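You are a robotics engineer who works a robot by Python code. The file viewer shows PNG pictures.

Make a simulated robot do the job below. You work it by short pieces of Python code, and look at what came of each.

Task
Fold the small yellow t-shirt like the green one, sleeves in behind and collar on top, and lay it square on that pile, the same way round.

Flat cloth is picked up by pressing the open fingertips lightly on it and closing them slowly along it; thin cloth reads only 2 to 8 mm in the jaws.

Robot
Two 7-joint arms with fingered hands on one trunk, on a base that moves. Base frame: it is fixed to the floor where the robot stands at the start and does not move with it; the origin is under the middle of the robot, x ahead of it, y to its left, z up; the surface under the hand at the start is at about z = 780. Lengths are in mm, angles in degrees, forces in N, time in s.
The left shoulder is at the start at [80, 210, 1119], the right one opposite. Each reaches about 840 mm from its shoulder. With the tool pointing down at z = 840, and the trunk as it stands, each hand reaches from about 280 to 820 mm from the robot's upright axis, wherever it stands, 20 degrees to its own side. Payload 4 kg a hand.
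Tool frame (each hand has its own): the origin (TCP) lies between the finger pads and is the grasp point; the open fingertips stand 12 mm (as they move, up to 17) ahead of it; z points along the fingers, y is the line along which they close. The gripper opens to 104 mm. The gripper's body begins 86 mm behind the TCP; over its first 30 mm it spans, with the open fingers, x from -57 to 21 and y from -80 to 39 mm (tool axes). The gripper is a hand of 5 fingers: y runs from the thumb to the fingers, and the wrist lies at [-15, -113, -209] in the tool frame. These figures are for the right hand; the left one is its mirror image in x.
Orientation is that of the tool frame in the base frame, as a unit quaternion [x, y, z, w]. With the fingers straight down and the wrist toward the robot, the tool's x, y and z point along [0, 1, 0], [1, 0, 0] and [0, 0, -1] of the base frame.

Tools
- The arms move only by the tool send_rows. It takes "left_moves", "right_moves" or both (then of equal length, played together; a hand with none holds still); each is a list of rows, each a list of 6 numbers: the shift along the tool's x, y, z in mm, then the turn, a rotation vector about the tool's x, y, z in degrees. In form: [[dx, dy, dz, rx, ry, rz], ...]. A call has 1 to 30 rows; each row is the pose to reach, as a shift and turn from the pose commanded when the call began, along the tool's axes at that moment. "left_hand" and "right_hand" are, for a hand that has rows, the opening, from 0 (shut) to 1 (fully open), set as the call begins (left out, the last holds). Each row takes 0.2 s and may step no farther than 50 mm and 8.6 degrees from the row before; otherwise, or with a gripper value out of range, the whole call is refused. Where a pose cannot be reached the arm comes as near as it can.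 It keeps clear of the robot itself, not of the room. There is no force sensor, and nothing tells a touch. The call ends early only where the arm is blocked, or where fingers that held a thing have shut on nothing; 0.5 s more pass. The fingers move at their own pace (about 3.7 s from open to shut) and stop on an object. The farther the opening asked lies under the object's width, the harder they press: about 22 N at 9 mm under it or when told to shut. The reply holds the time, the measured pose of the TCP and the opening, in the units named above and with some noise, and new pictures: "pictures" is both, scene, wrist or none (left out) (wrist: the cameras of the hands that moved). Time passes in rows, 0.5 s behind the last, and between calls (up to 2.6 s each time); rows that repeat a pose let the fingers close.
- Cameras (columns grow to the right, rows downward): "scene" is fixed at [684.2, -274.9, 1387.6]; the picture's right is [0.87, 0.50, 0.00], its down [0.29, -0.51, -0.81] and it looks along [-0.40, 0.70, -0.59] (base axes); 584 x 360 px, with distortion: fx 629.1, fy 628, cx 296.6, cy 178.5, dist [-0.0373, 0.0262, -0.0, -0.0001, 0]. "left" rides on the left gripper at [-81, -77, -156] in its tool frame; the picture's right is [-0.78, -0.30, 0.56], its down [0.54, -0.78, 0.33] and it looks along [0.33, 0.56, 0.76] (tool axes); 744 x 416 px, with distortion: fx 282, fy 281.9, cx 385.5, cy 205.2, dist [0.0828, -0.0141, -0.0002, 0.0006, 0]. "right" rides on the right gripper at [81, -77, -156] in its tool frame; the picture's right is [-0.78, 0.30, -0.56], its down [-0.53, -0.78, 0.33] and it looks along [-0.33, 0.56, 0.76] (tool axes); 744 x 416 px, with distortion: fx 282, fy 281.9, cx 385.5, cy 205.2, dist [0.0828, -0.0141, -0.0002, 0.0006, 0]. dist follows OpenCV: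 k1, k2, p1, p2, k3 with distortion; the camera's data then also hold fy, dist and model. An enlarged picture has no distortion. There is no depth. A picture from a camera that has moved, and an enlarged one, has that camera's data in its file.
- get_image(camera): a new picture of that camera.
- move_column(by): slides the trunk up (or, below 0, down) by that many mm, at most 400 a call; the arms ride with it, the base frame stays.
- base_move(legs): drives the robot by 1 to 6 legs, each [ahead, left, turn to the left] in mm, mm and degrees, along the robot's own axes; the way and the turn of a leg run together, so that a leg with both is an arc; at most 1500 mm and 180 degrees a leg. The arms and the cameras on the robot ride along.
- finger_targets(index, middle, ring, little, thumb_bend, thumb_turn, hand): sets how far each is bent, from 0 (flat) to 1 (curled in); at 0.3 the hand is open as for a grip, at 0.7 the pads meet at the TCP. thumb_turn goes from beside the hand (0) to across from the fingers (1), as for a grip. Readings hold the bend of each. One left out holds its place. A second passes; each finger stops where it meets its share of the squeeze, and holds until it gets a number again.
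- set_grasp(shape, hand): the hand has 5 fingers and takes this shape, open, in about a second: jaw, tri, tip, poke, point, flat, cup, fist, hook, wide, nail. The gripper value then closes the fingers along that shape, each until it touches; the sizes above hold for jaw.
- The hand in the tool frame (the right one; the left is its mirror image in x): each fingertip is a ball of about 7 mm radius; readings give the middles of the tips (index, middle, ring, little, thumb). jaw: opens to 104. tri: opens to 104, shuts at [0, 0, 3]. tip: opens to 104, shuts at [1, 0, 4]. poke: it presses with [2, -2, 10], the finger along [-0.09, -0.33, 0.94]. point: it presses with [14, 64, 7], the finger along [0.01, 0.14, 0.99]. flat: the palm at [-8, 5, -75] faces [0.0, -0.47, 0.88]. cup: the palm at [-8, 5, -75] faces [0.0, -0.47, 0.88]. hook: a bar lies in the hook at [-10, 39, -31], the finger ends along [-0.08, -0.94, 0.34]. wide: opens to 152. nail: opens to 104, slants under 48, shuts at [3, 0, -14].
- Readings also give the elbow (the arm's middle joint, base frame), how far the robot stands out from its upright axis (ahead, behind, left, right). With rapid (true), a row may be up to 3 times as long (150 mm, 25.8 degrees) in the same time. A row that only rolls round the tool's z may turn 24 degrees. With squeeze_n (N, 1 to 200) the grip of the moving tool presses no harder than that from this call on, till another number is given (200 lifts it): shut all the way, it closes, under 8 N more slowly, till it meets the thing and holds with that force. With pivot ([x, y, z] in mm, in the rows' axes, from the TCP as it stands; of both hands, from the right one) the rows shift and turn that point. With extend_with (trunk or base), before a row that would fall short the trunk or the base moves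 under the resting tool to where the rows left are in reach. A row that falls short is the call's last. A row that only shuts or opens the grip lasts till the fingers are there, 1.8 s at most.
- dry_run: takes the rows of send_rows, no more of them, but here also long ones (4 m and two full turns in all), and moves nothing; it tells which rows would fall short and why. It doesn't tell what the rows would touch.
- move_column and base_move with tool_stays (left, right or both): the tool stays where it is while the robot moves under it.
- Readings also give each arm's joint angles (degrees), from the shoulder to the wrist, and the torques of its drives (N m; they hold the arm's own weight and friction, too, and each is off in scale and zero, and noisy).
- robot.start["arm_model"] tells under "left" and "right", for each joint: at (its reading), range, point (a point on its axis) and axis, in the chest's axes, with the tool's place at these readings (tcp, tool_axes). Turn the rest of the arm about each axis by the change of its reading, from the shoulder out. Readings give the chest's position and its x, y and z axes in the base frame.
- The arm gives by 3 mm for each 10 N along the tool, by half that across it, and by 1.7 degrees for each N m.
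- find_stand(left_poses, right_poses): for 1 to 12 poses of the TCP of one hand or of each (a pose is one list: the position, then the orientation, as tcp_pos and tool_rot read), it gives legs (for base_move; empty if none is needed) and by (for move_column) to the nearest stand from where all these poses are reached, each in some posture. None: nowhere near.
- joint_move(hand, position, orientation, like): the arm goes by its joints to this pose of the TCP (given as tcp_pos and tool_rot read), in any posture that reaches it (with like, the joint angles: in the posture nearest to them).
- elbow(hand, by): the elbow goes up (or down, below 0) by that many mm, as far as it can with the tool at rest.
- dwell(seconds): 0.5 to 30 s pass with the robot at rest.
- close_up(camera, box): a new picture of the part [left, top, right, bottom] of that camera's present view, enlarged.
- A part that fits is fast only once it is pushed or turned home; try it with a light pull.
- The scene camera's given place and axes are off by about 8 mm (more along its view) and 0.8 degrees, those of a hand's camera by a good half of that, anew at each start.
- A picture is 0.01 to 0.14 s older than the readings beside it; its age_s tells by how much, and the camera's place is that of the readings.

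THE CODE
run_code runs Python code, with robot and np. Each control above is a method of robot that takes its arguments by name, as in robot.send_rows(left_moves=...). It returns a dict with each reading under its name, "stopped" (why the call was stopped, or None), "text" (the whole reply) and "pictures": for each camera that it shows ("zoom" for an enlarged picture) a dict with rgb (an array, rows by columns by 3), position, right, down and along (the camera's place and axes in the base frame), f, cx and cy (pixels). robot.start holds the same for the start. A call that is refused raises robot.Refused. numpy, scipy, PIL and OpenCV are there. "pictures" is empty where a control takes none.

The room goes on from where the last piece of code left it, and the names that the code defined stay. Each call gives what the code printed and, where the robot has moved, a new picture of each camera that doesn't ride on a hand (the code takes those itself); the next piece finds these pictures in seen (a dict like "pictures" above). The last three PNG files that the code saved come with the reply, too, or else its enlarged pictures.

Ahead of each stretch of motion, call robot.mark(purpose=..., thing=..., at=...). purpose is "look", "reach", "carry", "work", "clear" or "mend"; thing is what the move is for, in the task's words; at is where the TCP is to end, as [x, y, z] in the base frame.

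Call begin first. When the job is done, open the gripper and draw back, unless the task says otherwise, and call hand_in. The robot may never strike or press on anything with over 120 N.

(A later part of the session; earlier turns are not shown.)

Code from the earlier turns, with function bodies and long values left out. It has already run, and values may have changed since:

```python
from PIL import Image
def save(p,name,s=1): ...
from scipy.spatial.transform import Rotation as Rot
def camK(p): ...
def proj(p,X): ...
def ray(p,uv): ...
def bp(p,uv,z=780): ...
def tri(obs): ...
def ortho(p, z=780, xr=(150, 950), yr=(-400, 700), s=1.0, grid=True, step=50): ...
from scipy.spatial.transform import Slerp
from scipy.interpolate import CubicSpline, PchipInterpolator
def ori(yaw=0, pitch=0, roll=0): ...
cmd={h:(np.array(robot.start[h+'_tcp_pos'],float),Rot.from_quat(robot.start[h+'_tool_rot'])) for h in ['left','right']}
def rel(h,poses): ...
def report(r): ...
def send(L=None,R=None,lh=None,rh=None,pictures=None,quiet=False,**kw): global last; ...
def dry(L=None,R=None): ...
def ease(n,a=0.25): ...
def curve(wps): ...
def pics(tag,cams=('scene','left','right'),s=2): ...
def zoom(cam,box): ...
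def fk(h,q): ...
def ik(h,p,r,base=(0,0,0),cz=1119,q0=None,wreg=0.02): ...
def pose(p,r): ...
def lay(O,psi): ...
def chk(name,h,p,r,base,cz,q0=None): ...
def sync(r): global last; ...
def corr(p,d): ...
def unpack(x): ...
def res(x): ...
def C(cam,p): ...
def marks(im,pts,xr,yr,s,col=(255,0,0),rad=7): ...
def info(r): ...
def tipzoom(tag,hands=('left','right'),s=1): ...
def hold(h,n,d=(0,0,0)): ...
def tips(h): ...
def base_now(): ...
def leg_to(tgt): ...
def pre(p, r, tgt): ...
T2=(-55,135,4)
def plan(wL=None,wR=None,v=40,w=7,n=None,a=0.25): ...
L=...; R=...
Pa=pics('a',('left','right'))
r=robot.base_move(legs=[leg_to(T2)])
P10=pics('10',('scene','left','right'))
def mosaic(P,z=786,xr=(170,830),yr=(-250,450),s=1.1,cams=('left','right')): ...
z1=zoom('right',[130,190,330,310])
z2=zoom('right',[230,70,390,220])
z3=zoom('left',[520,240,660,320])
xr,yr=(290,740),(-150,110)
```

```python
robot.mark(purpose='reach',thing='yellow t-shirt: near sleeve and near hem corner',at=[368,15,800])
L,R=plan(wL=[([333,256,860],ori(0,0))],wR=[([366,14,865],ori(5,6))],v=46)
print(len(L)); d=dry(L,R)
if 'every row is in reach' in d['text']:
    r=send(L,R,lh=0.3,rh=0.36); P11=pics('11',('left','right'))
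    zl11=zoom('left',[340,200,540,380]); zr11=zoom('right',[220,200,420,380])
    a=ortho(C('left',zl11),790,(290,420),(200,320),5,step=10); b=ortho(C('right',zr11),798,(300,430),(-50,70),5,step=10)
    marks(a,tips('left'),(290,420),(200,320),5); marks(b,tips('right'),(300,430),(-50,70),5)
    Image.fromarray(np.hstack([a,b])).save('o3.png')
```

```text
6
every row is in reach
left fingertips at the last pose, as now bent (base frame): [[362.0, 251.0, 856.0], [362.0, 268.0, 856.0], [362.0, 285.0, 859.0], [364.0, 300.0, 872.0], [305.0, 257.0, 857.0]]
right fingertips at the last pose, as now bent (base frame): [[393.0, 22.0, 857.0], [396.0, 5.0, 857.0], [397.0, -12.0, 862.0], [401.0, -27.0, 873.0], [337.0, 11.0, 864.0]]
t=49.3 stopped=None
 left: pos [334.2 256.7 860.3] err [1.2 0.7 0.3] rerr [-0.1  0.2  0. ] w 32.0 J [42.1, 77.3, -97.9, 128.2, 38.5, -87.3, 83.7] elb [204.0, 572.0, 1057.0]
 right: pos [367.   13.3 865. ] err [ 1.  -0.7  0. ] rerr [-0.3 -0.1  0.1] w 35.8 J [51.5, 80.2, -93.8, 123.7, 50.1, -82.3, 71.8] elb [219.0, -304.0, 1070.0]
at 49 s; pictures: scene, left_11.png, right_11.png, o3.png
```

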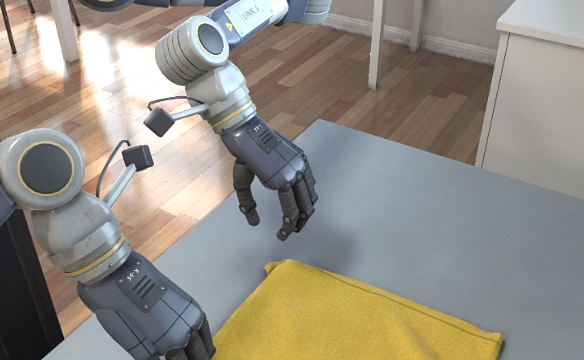

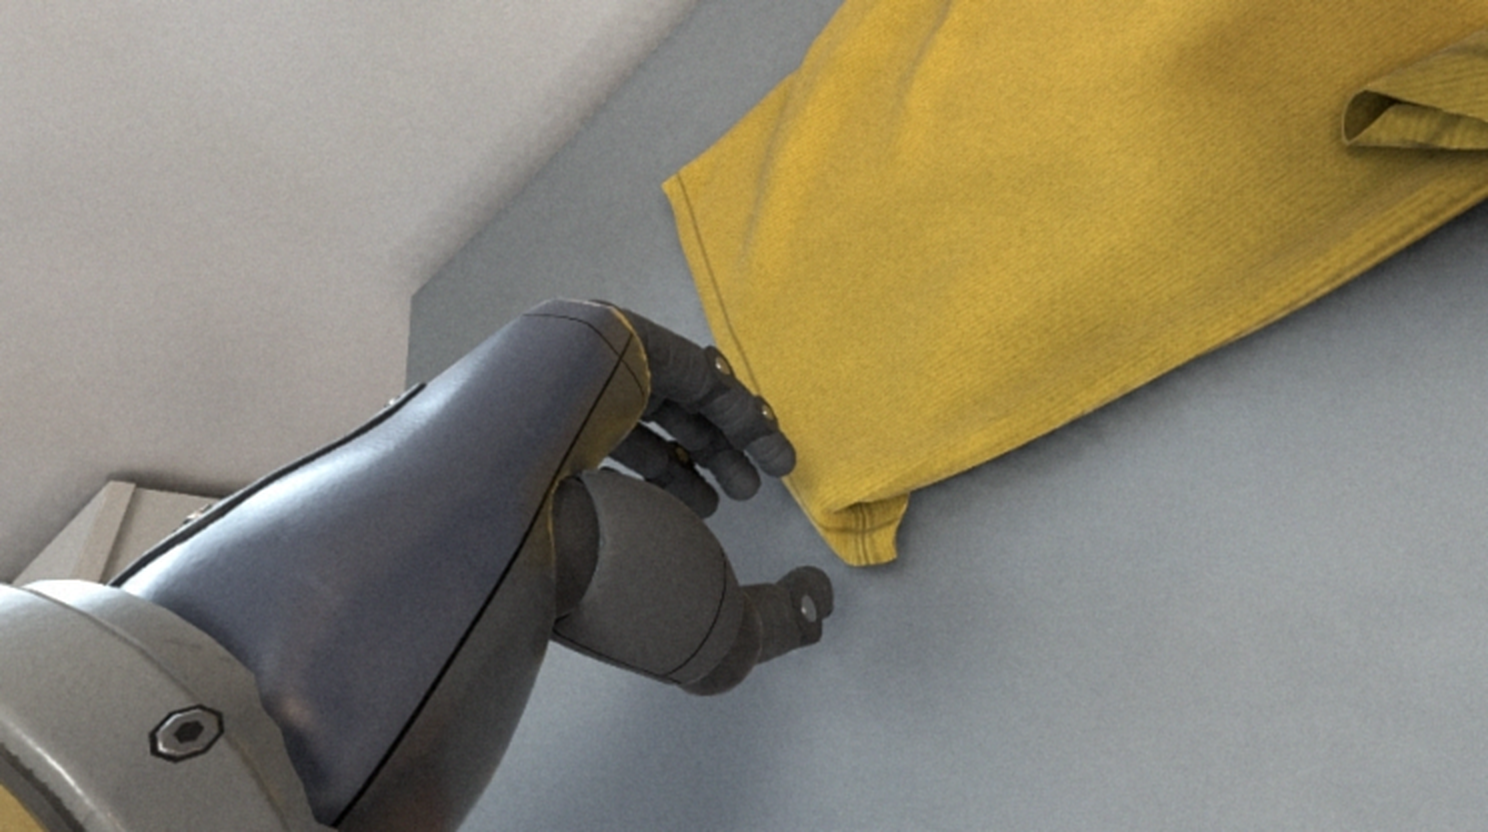

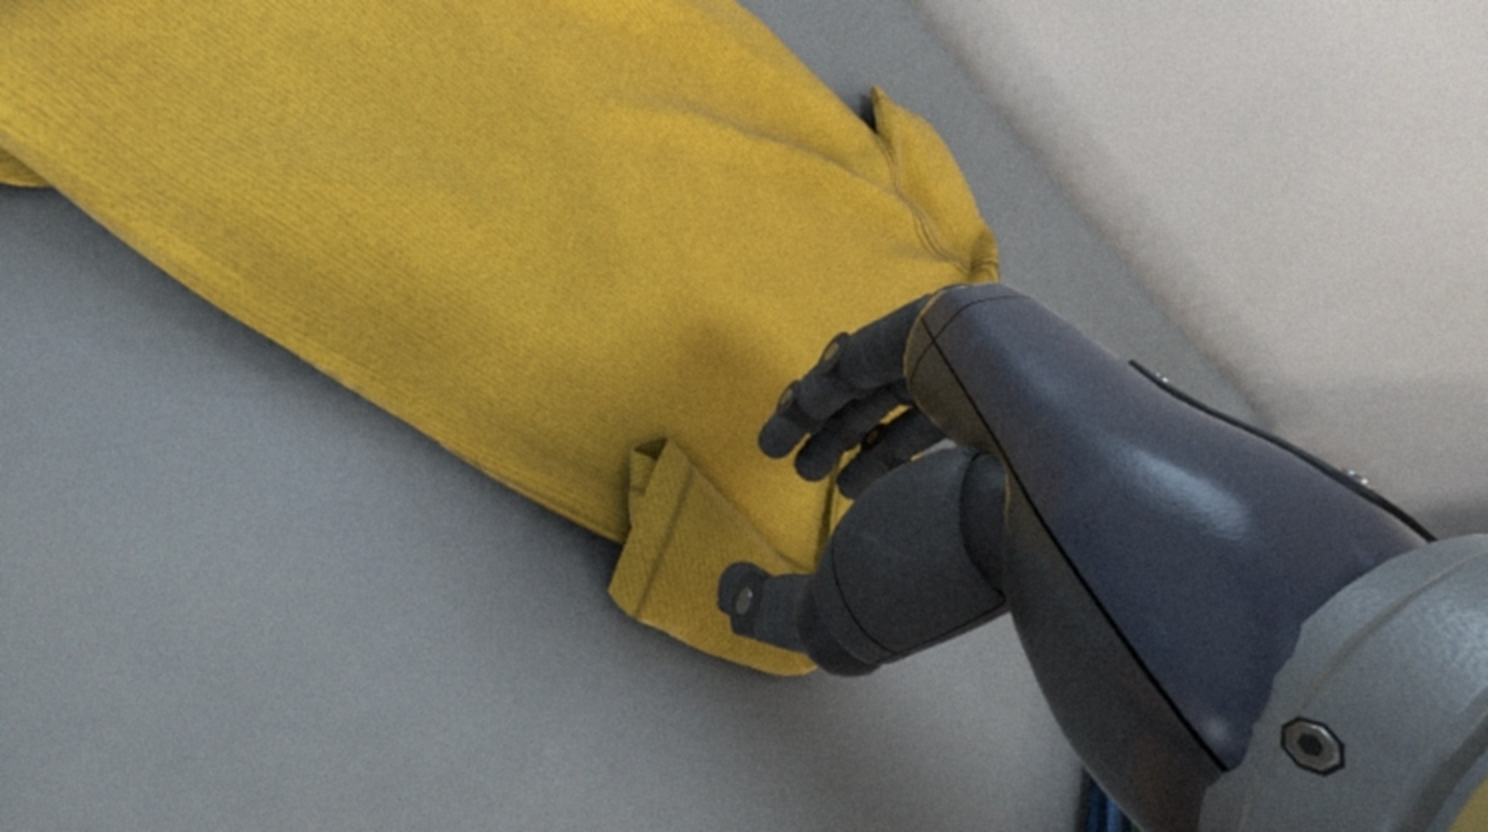

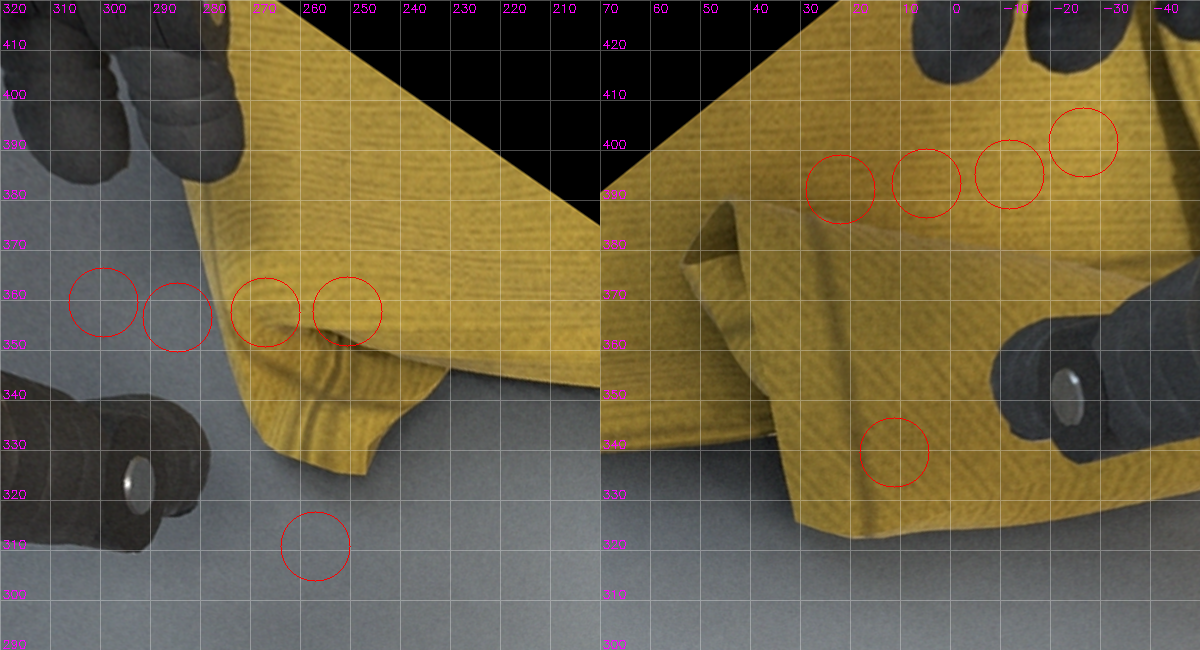

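```python
L,R=plan(wL=[([328,251,815],ori(28,0)),([327.5,250.5,791.5],ori(30,0))],wR=[([370,16,822],ori(8,6)),([370,16,802],ori(8,6))],v=22)
print(len(L)); d=dry(L,R)
if 'every row is in reach' in d['text']:
    r=send(L,R,lh=0.27); info(r); tipzoom('a')
```

```text
6
every row is in reach
left fingertips at the last pose, as now bent (base frame): [[351.0, 257.0, 787.0], [343.0, 272.0, 787.0], [334.0, 287.0, 790.0], [328.0, 301.0, 803.0], [308.0, 239.0, 788.0]]
right fingertips at the last pose, as now bent (base frame): [[395.0, 25.0, 795.0], [397.0, 8.0, 795.0], [400.0, -9.0, 799.0], [406.0, -23.0, 810.0], [344.0, 12.0, 801.0]]
t=51.0 stopped=None
 left: pos [328.9 251.  793.6] err [1.4 0.5 2.1] rerr [-0.1 -0.4  0.1] w 30.4 J [28.1, 64.2, -105.0, 117.3, 26.7, -106.9, 114.7] elb [235.0, 508.0, 995.0]
 right: pos [370.3  15.2 801.6] err [ 0.3 -0.8 -0.4] rerr [-0.4 -0.  -0.1] w 35.8 J [52.9, 72.6, -105.1, 119.1, 38.4, -74.1, 69.9] elb [209.0, -302.0, 1036.0]
left [0.6, 0.59, 0.59, 0.59, 0.58, 1.0] [[-6.1, 19.6, 3.7], [10.5, 21.2, 4.2], [28.4, 21.2, 0.5], [43.9, 23.4, -12.7], [0.7, -22.4, 3.0]] [0.81, 5.86, 1.09, 2.08, -0.01, 0.14, -0.2]
right [0.55, 0.55, 0.56, 0.55, 0.56, 1.0] [[6.3, 26.3, 3.9], [-10.9, 25.9, 4.2], [-27.5, 25.9, 0.1], [-43.0, 29.7, -11.8], [0.2, -27.4, 2.6]] [-0.09, 13.05, 5.57, 2.42, -0.55, 0.23, -0.06]
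at 51 s; pictures: scene, tip_a.png
```

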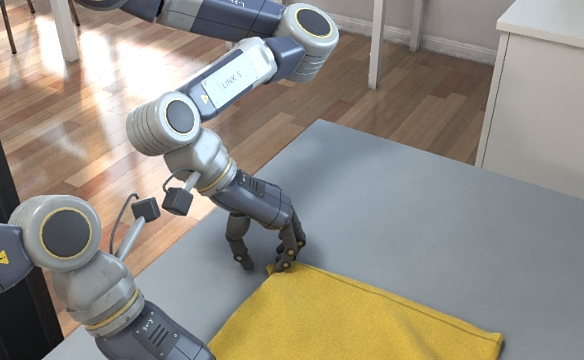

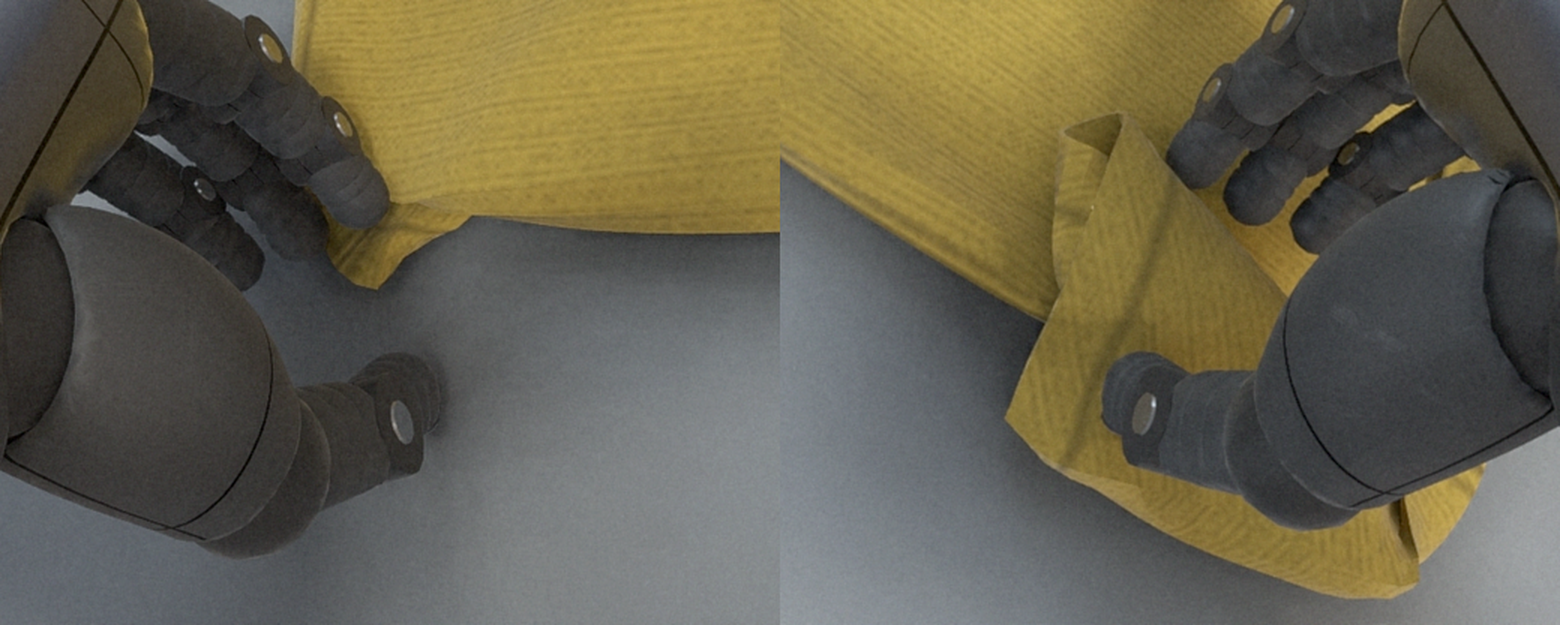

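```python
r=send(hold('left',6,(0,0,0)),hold('right',6,(0,0,-1)),lh=0,rh=0)
info(r); tipzoom('b')
```

```text
t=52.7 stopped=None
 left: pos [330.  251.7 793.9] err [2.5 1.2 2.4] rerr [-0.  -0.5  0.3] w 0.0 J [28.2, 64.2, -105.0, 117.3, 26.6, -106.9, 114.7] elb [234.0, 508.0, 995.0]
 right: pos [370.8  15.3 800.6] err [ 0.8 -0.7 -0.4] rerr [-0.4 -0.  -0.1] w 0.0 J [53.0, 72.5, -105.2, 119.0, 38.2, -74.0, 69.9] elb [209.0, -302.0, 1036.0]
left [0.69, 0.71, 0.72, 0.72, 0.7, 1.0] [[-6.0, 8.6, 3.8], [10.3, 1.5, 3.6], [28.1, -0.3, 0.0], [42.9, 2.2, -12.0], [-0.3, -6.3, 4.7]] [0.07, 5.55, 0.82, 2.63, 0.63, 0.27, -0.31]
right [0.7, 0.71, 0.71, 0.71, 0.7, 1.0] [[5.8, 4.5, 4.4], [-10.4, 3.6, 5.1], [-28.5, 2.8, 0.4], [-42.8, 3.1, -12.0], [-0.2, -13.0, 4.7]] [-0.33, 12.87, 5.41, 2.21, -0.65, 0.19, -0.1]
at 53 s; pictures: scene, tip_b.png
```

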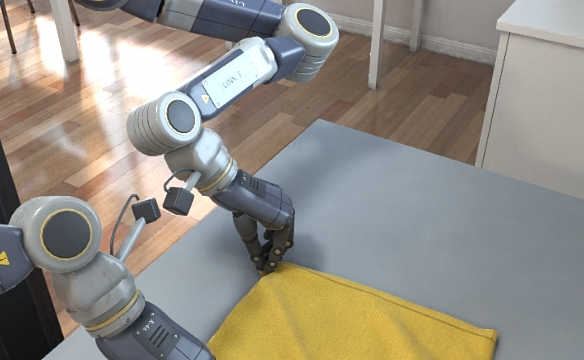

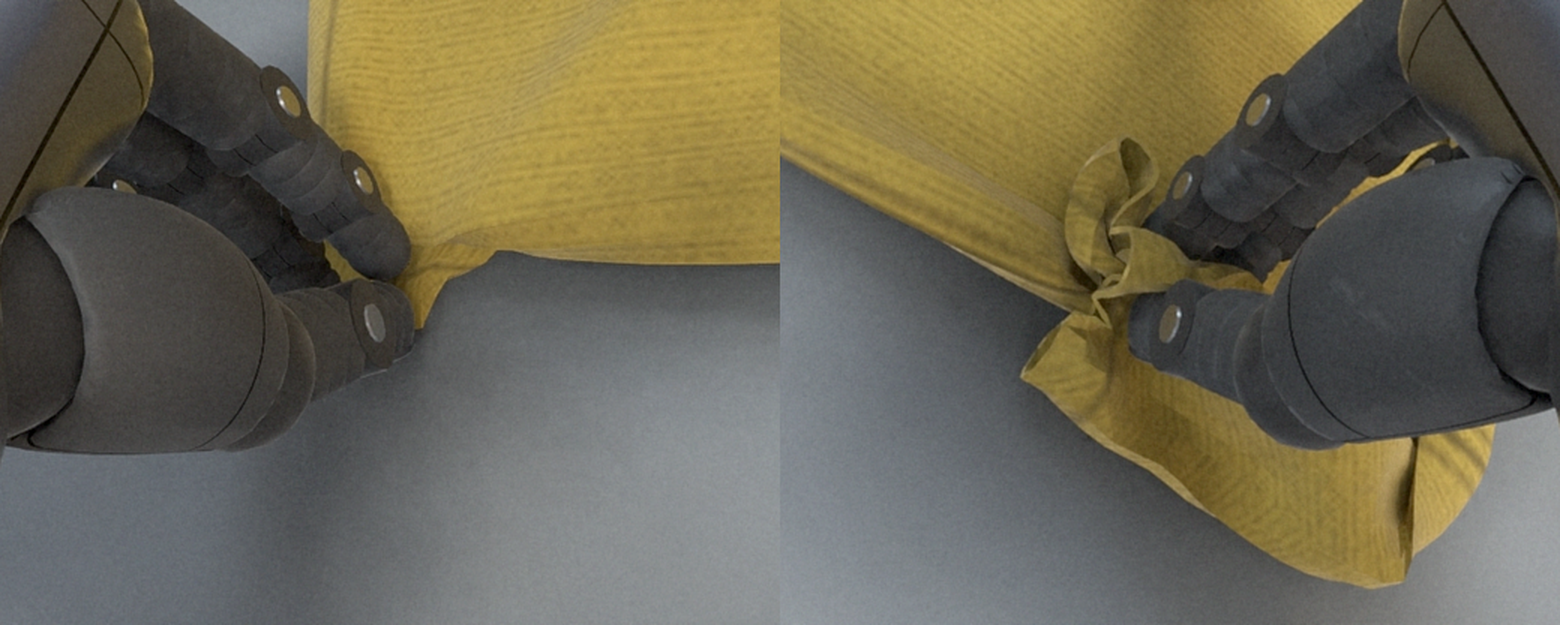

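```python
robot.mark(purpose='mend',thing='yellow t-shirt: straighten the near sleeve and hem corner',at=[280,-10,835])
L,R=plan(wL=[([322,256,808],ori(22,0)),([314,268,822],ori(8,0))],wR=[([335,8,850],ori(10,4)),([280,-10,838],ori(14,4))],v=22)
print(len(L)); d=dry(L,R)
if 'every row is in reach' in d['text']:
    r=send(L,R); info(r); P12=pics('12',('left','right'))
```

```text
7
every row is in reach
left fingertips at the last pose, as now bent (base frame): [[321.0, 263.0, 817.0], [314.0, 281.0, 818.0], [311.0, 296.0, 822.0], [311.0, 311.0, 834.0], [313.0, 268.0, 818.0]]
right fingertips at the last pose, as now bent (base frame): [[284.0, -3.0, 832.0], [287.0, -20.0, 833.0], [287.0, -38.0, 837.0], [294.0, -51.0, 849.0], [270.0, -13.0, 834.0]]
t=55.2 stopped=None
 left: pos [315.6 268.6 822.3] err [1.6 0.6 0.3] rerr [0.2 0.  0.2] w 0.0 J [41.6, 73.9, -108.7, 129.0, 28.8, -90.5, 96.7] elb [204.0, 568.0, 1043.0]
 right: pos [281.2 -10.6 837.4] err [ 1.2 -0.6 -0.6] rerr [-0.   0.1 -0.1] w 0.0 J [69.0, 77.0, -110.5, 140.4, 35.4, -73.9, 68.9] elb [141.0, -346.0, 1060.0]
left [0.68, 0.72, 0.71, 0.71, 0.71, 1.0] [[-7.5, 6.1, 4.7], [10.3, 0.5, 2.5], [27.8, 3.5, 0.1], [43.3, 5.8, -12.2], [0.0, 0.0, 1.0]] [0.92, 7.47, 2.62, 2.27, -0.7, 0.05, -0.14]
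right [0.68, 0.71, 0.72, 0.72, 0.7, 1.0] [[5.4, 4.7, 5.1], [-10.3, 4.0, 3.8], [-27.6, 0.1, 0.1], [-43.4, 2.4, -12.6], [0.4, -10.8, 4.6]] [-0.71, 11.35, 4.44, 2.4, -0.58, 0.22, -0.13]
at 55 s; pictures: scene, left_12.png, right_12.png
```

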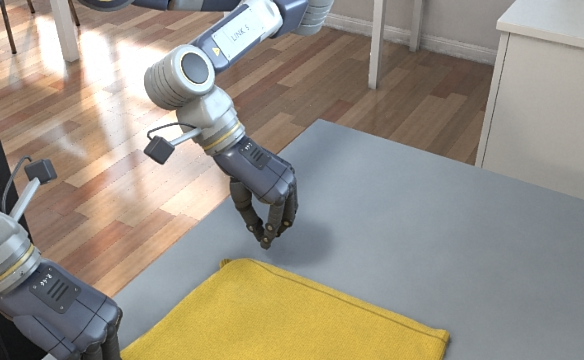

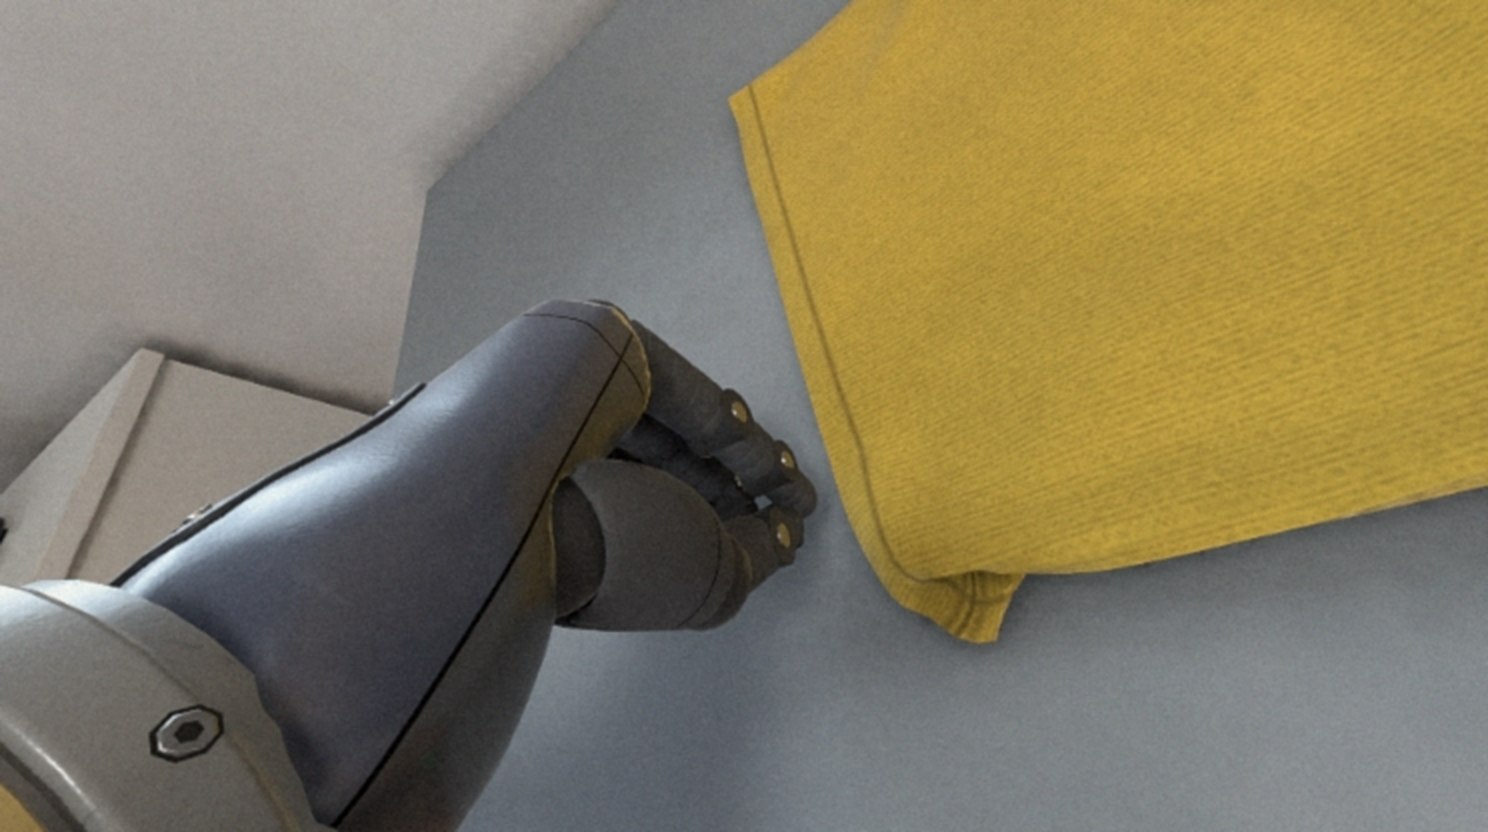

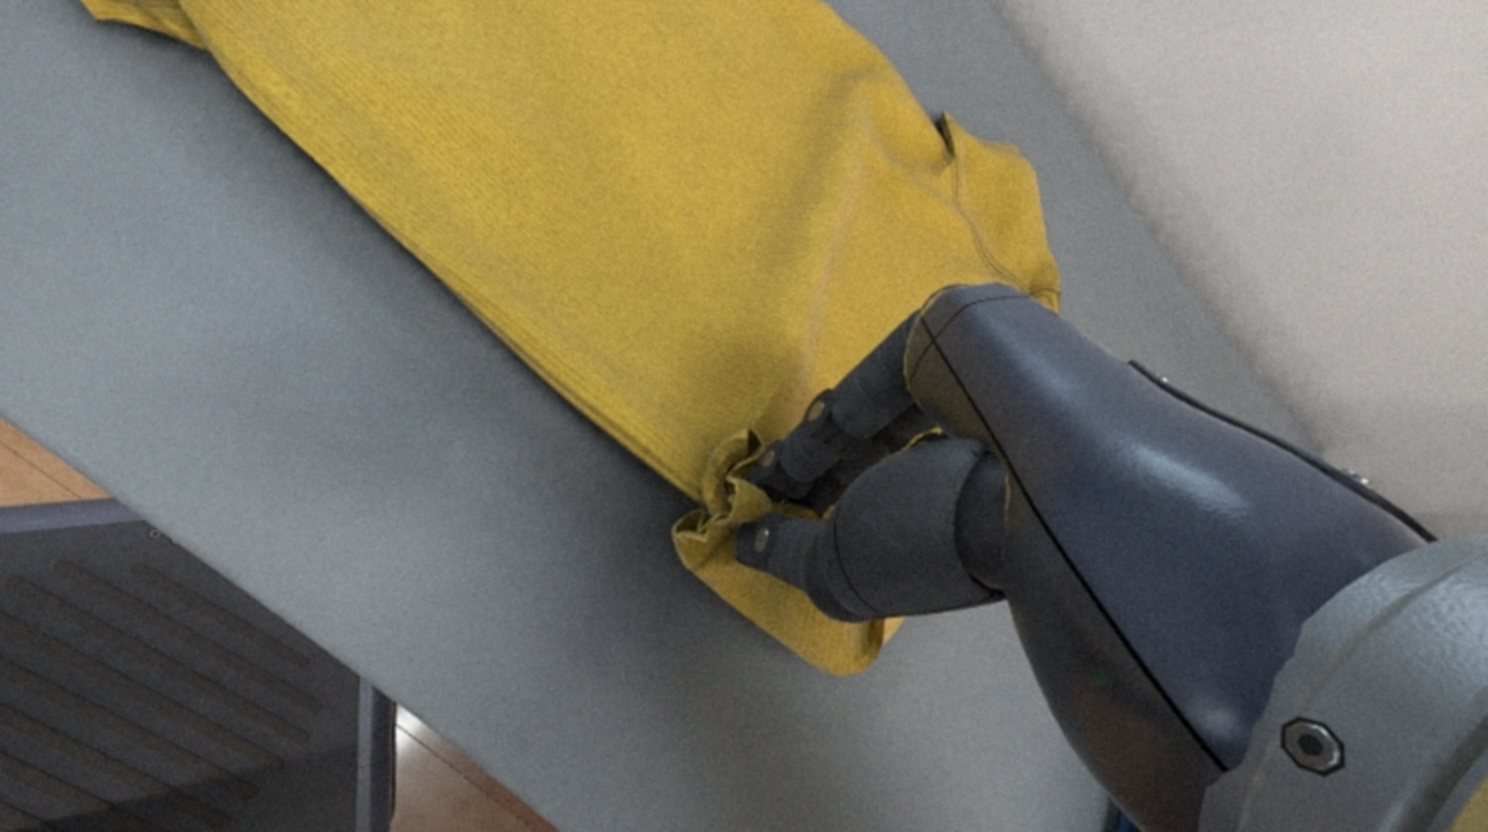

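```python
z1=zoom('right',[290,180,480,350]); save(z1,'z1.png',2)
S12=robot.get_image(camera='scene')['pictures']['scene']; P12['scene']=S12
Image.fromarray(mosaic(P12,xr=(170,750),yr=(-180,330),s=1.0,cams=('scene','left','right'))).save('o10.png')
```

```text
at 55 s; pictures: z1.png, o10.png
```

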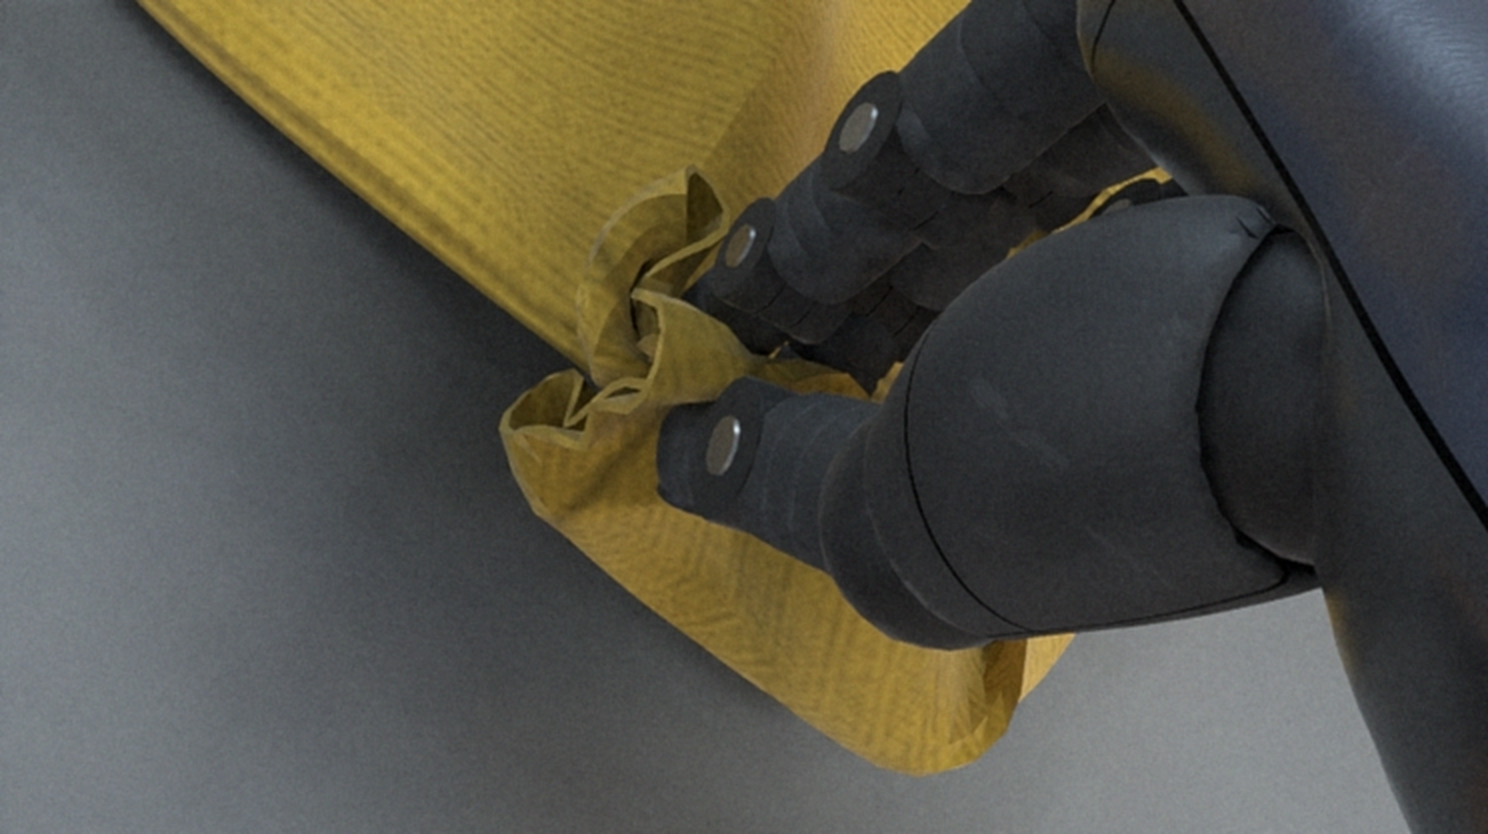

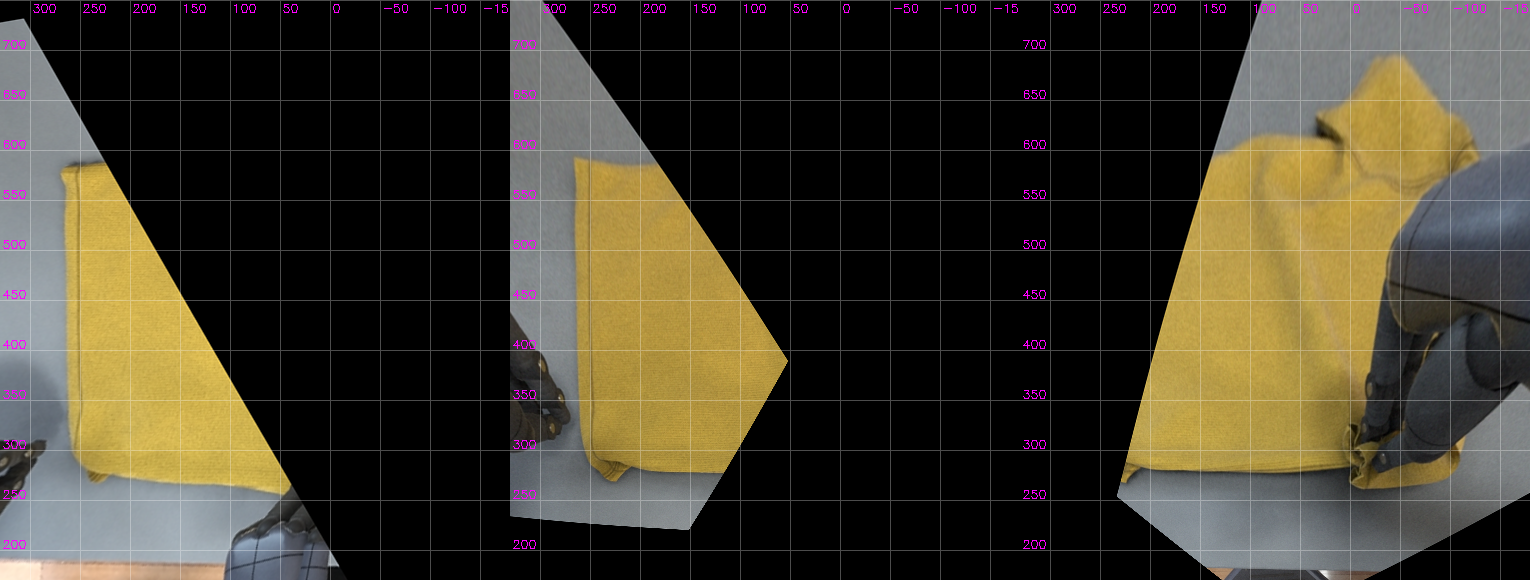

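```python
L,R=plan(wR=[([274,-12,806],ori(12,16))],n=5)
d=dry(None,R)
if 'every row is in reach' in d['text']:
    r=send(R=R)
    r=send(R=hold('right',5),rh=0.45); info(r); P13=pics('13',('right',))
    z1=zoom('right',[270,170,470,350]); save(z1,'z1.png',2)
    a=ortho(C('right',z1),797,(210,360),(-110,50),5,step=10); marks(a,tips('right'),(210,360),(-110,50),5); Image.fromarray(a).save('o3.png')
```

```text
every row is in reach
right fingertips at the last pose, as now bent (base frame): [[276.0, -7.0, 799.0], [279.0, -23.0, 800.0], [280.0, -40.0, 805.0], [288.0, -53.0, 816.0], [263.0, -15.0, 805.0]]
t=56.9 stopped=None
 left: pos [315.1 268.8 821.9] err [ 1.1  0.8 -0.1] rerr [0.2 0.  0.2] w 0.0 J [41.7, 73.8, -108.9, 129.1, 28.7, -90.5, 96.9] elb [204.0, 568.0, 1043.0]
 right: pos [274.8 -12.6 805.9] err [ 0.8 -0.6 -0.1] rerr [-0.1 -0.2  0.1] w 0.0 J [63.1, 75.8, -109.3, 132.0, 47.1, -76.8, 66.5] elb [168.0, -332.0, 1053.0]
t=58.9 stopped=None
 left: pos [315.2 268.9 821.8] err [ 1.2  0.9 -0.2] rerr [0.2 0.  0.3] w 0.0 J [41.7, 73.8, -108.9, 129.1, 28.7, -90.5, 96.9] elb [204.0, 568.0, 1043.0]
 right: pos [274.7 -12.6 806.1] err [ 0.7 -0.6  0.1] rerr [-0.1 -0.2  0.1] w 46.4 J [63.1, 75.9, -109.3, 132.0, 47.1, -76.8, 66.4] elb [168.0, -332.0, 1054.0]
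left [0.7, 0.71, 0.71, 0.71, 0.72, 1.0] [[-7.3, 5.0, 4.7], [12.0, 3.6, 3.1], [27.8, 3.5, 0.1], [43.3, 5.8, -12.2], [0.6, -3.2, 0.4]] [0.56, 7.24, 2.49, 2.62, -0.81, 0.01, -0.11]
right [0.52, 0.52, 0.52, 0.52, 0.52, 1.0] [[6.4, 29.8, 3.7], [-9.9, 29.5, 4.1], [-26.6, 30.6, 0.4], [-42.1, 33.2, -12.0], [-0.3, -31.2, 3.1]] [-0.48, 11.03, 4.19, 2.29, -0.44, 0.09, -0.01]
at 59 s; pictures: scene, right_13.png, z1.png, o3.png
```

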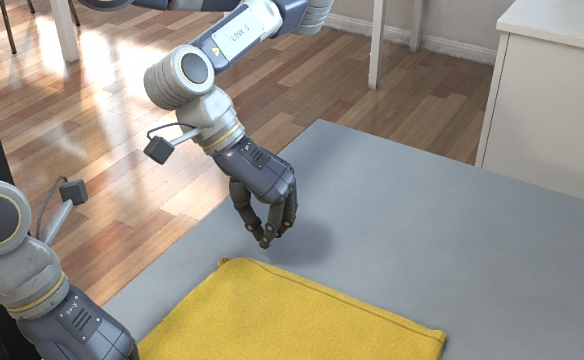

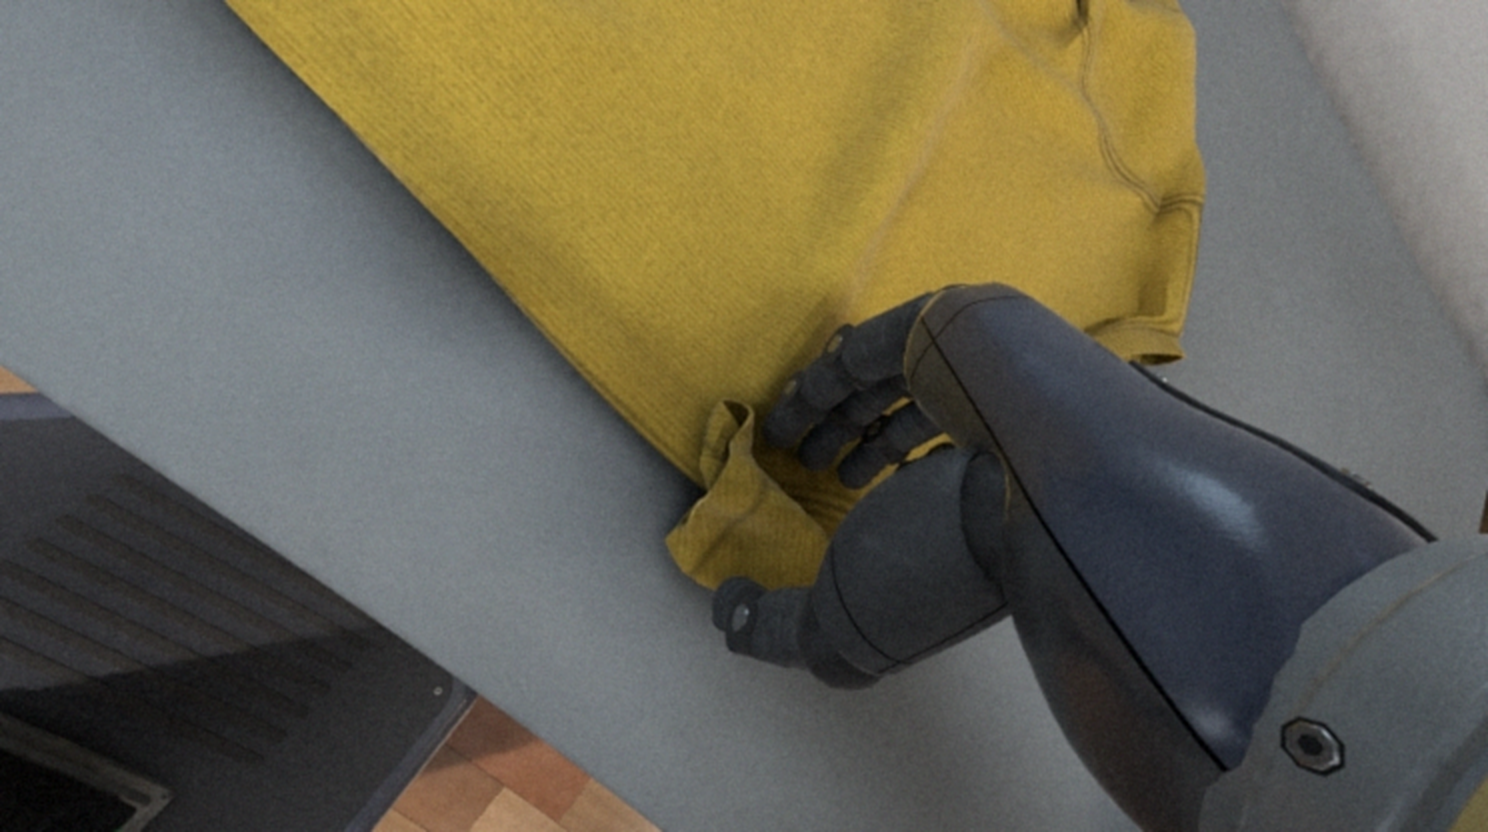

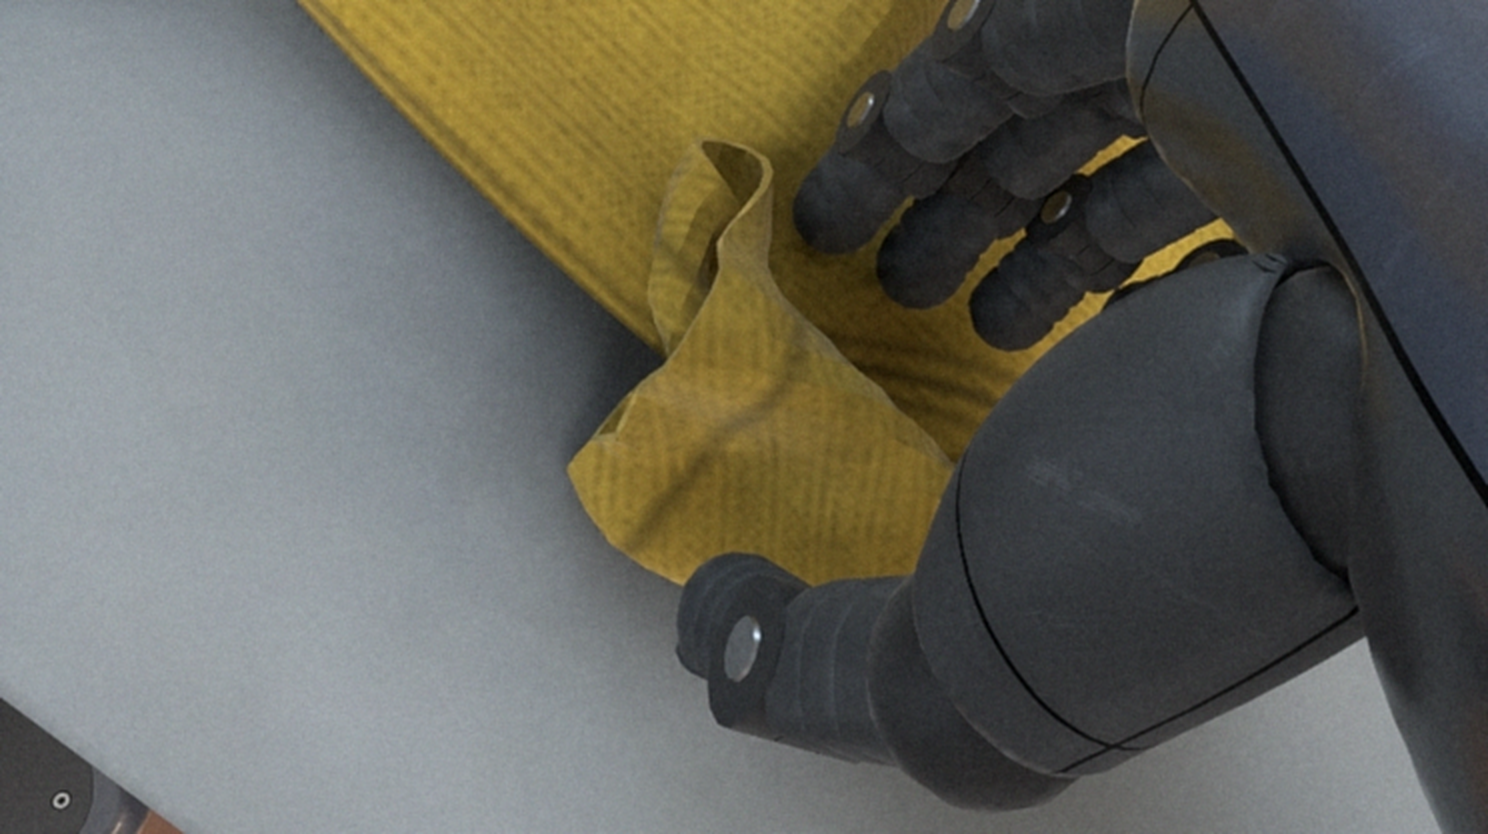

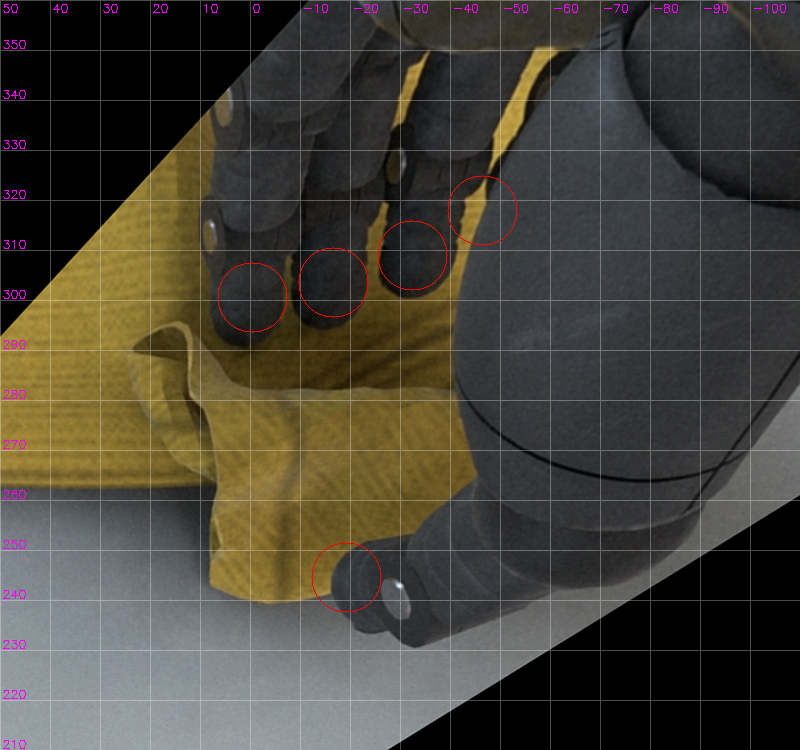

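```python
def at(tip,r,off): return (np.array(tip,float)-r.apply(off),r)
off=[-2,30,4]
wp=[at([284,-11,798],ori(14,20),off),at([260,-20,807],ori(18,26),off),at([235,-33,803],ori(22,32),off),at([208,-48,795],ori(25,37),off)]
L,R=plan(wR=wp,v=16)
print(len(R),R[-1][0]); d=dry(None,R)
if 'every row is in reach' in d['text']:
    r=send(R=R); P14=pics('14',('right',))
```

```text
8 [187.62219459 -55.29557088 816.24899273]
every row is in reach
right fingertips at the last pose, as now bent (base frame): [[205.0, -41.0, 794.0], [212.0, -57.0, 794.0], [221.0, -70.0, 796.0], [236.0, -80.0, 805.0], [164.0, -67.0, 832.0]]
t=61.0 stopped=None
 left: pos [315.2 268.8 821.8] err [ 1.2  0.8 -0.2] rerr [0.2 0.  0.3] w 0.0 J [41.7, 73.9, -108.8, 129.1, 28.8, -90.5, 96.8] elb [204.0, 568.0, 1043.0]
 right: pos [188.8 -56.2 816. ] err [ 1.2 -0.9 -0.2] rerr [0.  0.1 0.1] w 46.4 J [66.4, 82.6, -108.4, 133.3, 71.8, -82.1, 47.7] elb [155.0, -345.0, 1087.0]
at 61 s; pictures: scene, right_14.png
```

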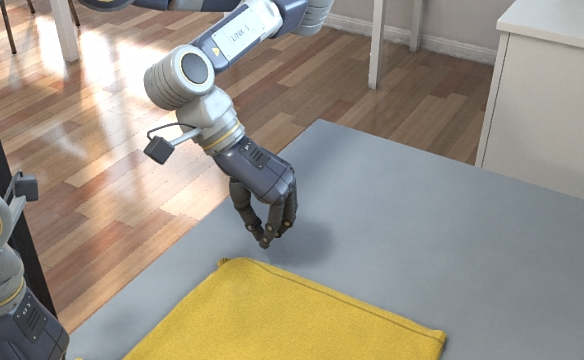

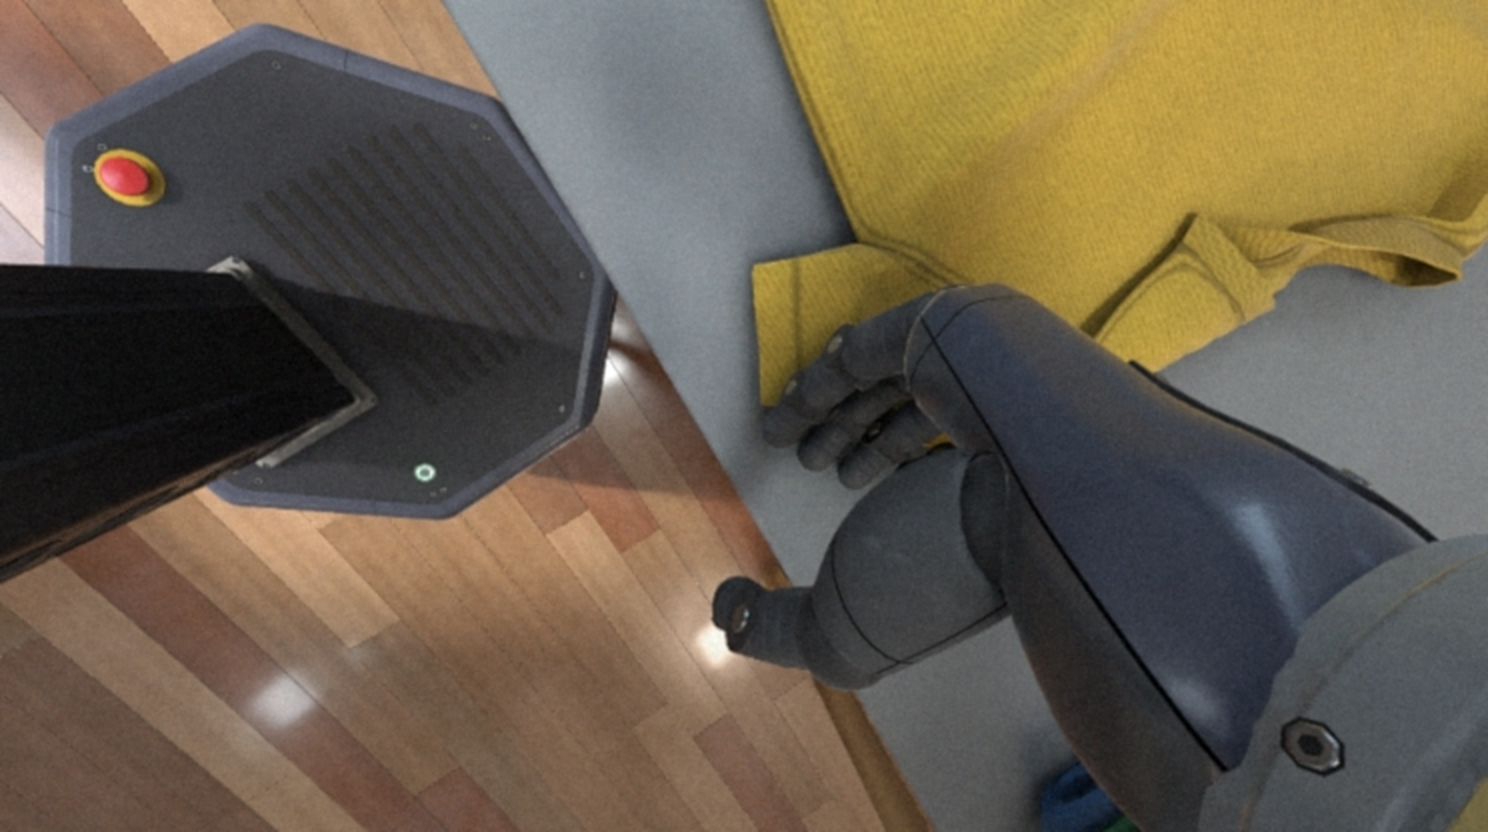

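```python
robot.mark(purpose='mend',thing='yellow t-shirt: unfold the near shoulder and collar',at=[370,-80,810])
L,R=plan(wR=[([200,-62,880],ori(27,32)),([320,-130,930],ori(40,14))],v=40)
print(len(R)); d=dry(None,R)
if 'every row is in reach' in d['text']:
    r=send(R=R); P15=pics('15',('right',))
    Image.fromarray(ortho(C('right',P15['right']),788,(170,720),(-200,200),2)).save('o3.png')
```

```text
8
every row is in reach
right fingertips at the last pose, as now bent (base frame): [[338.0, -108.0, 918.0], [350.0, -120.0, 918.0], [360.0, -132.0, 921.0], [374.0, -140.0, 933.0], [297.0, -150.0, 934.0]]
t=63.7 stopped=None
 left: pos [315.2 268.6 821.9] err [ 1.2  0.6 -0.1] rerr [0.2 0.  0.3] w 0.0 J [41.7, 73.9, -108.6, 129.1, 28.9, -90.6, 96.7] elb [204.0, 567.9, 1042.0]
 right: pos [ 320.3 -130.   929.2] err [ 0.3  0.  -0.8] rerr [ 0.  -0.1 -0. ] w 46.4 J [85.5, 85.6, -77.2, 118.7, 93.7, -80.2, -3.5] elb [59.0, -369.0, 1092.0]
at 64 s; pictures: scene, right_15.png, o3.png
```

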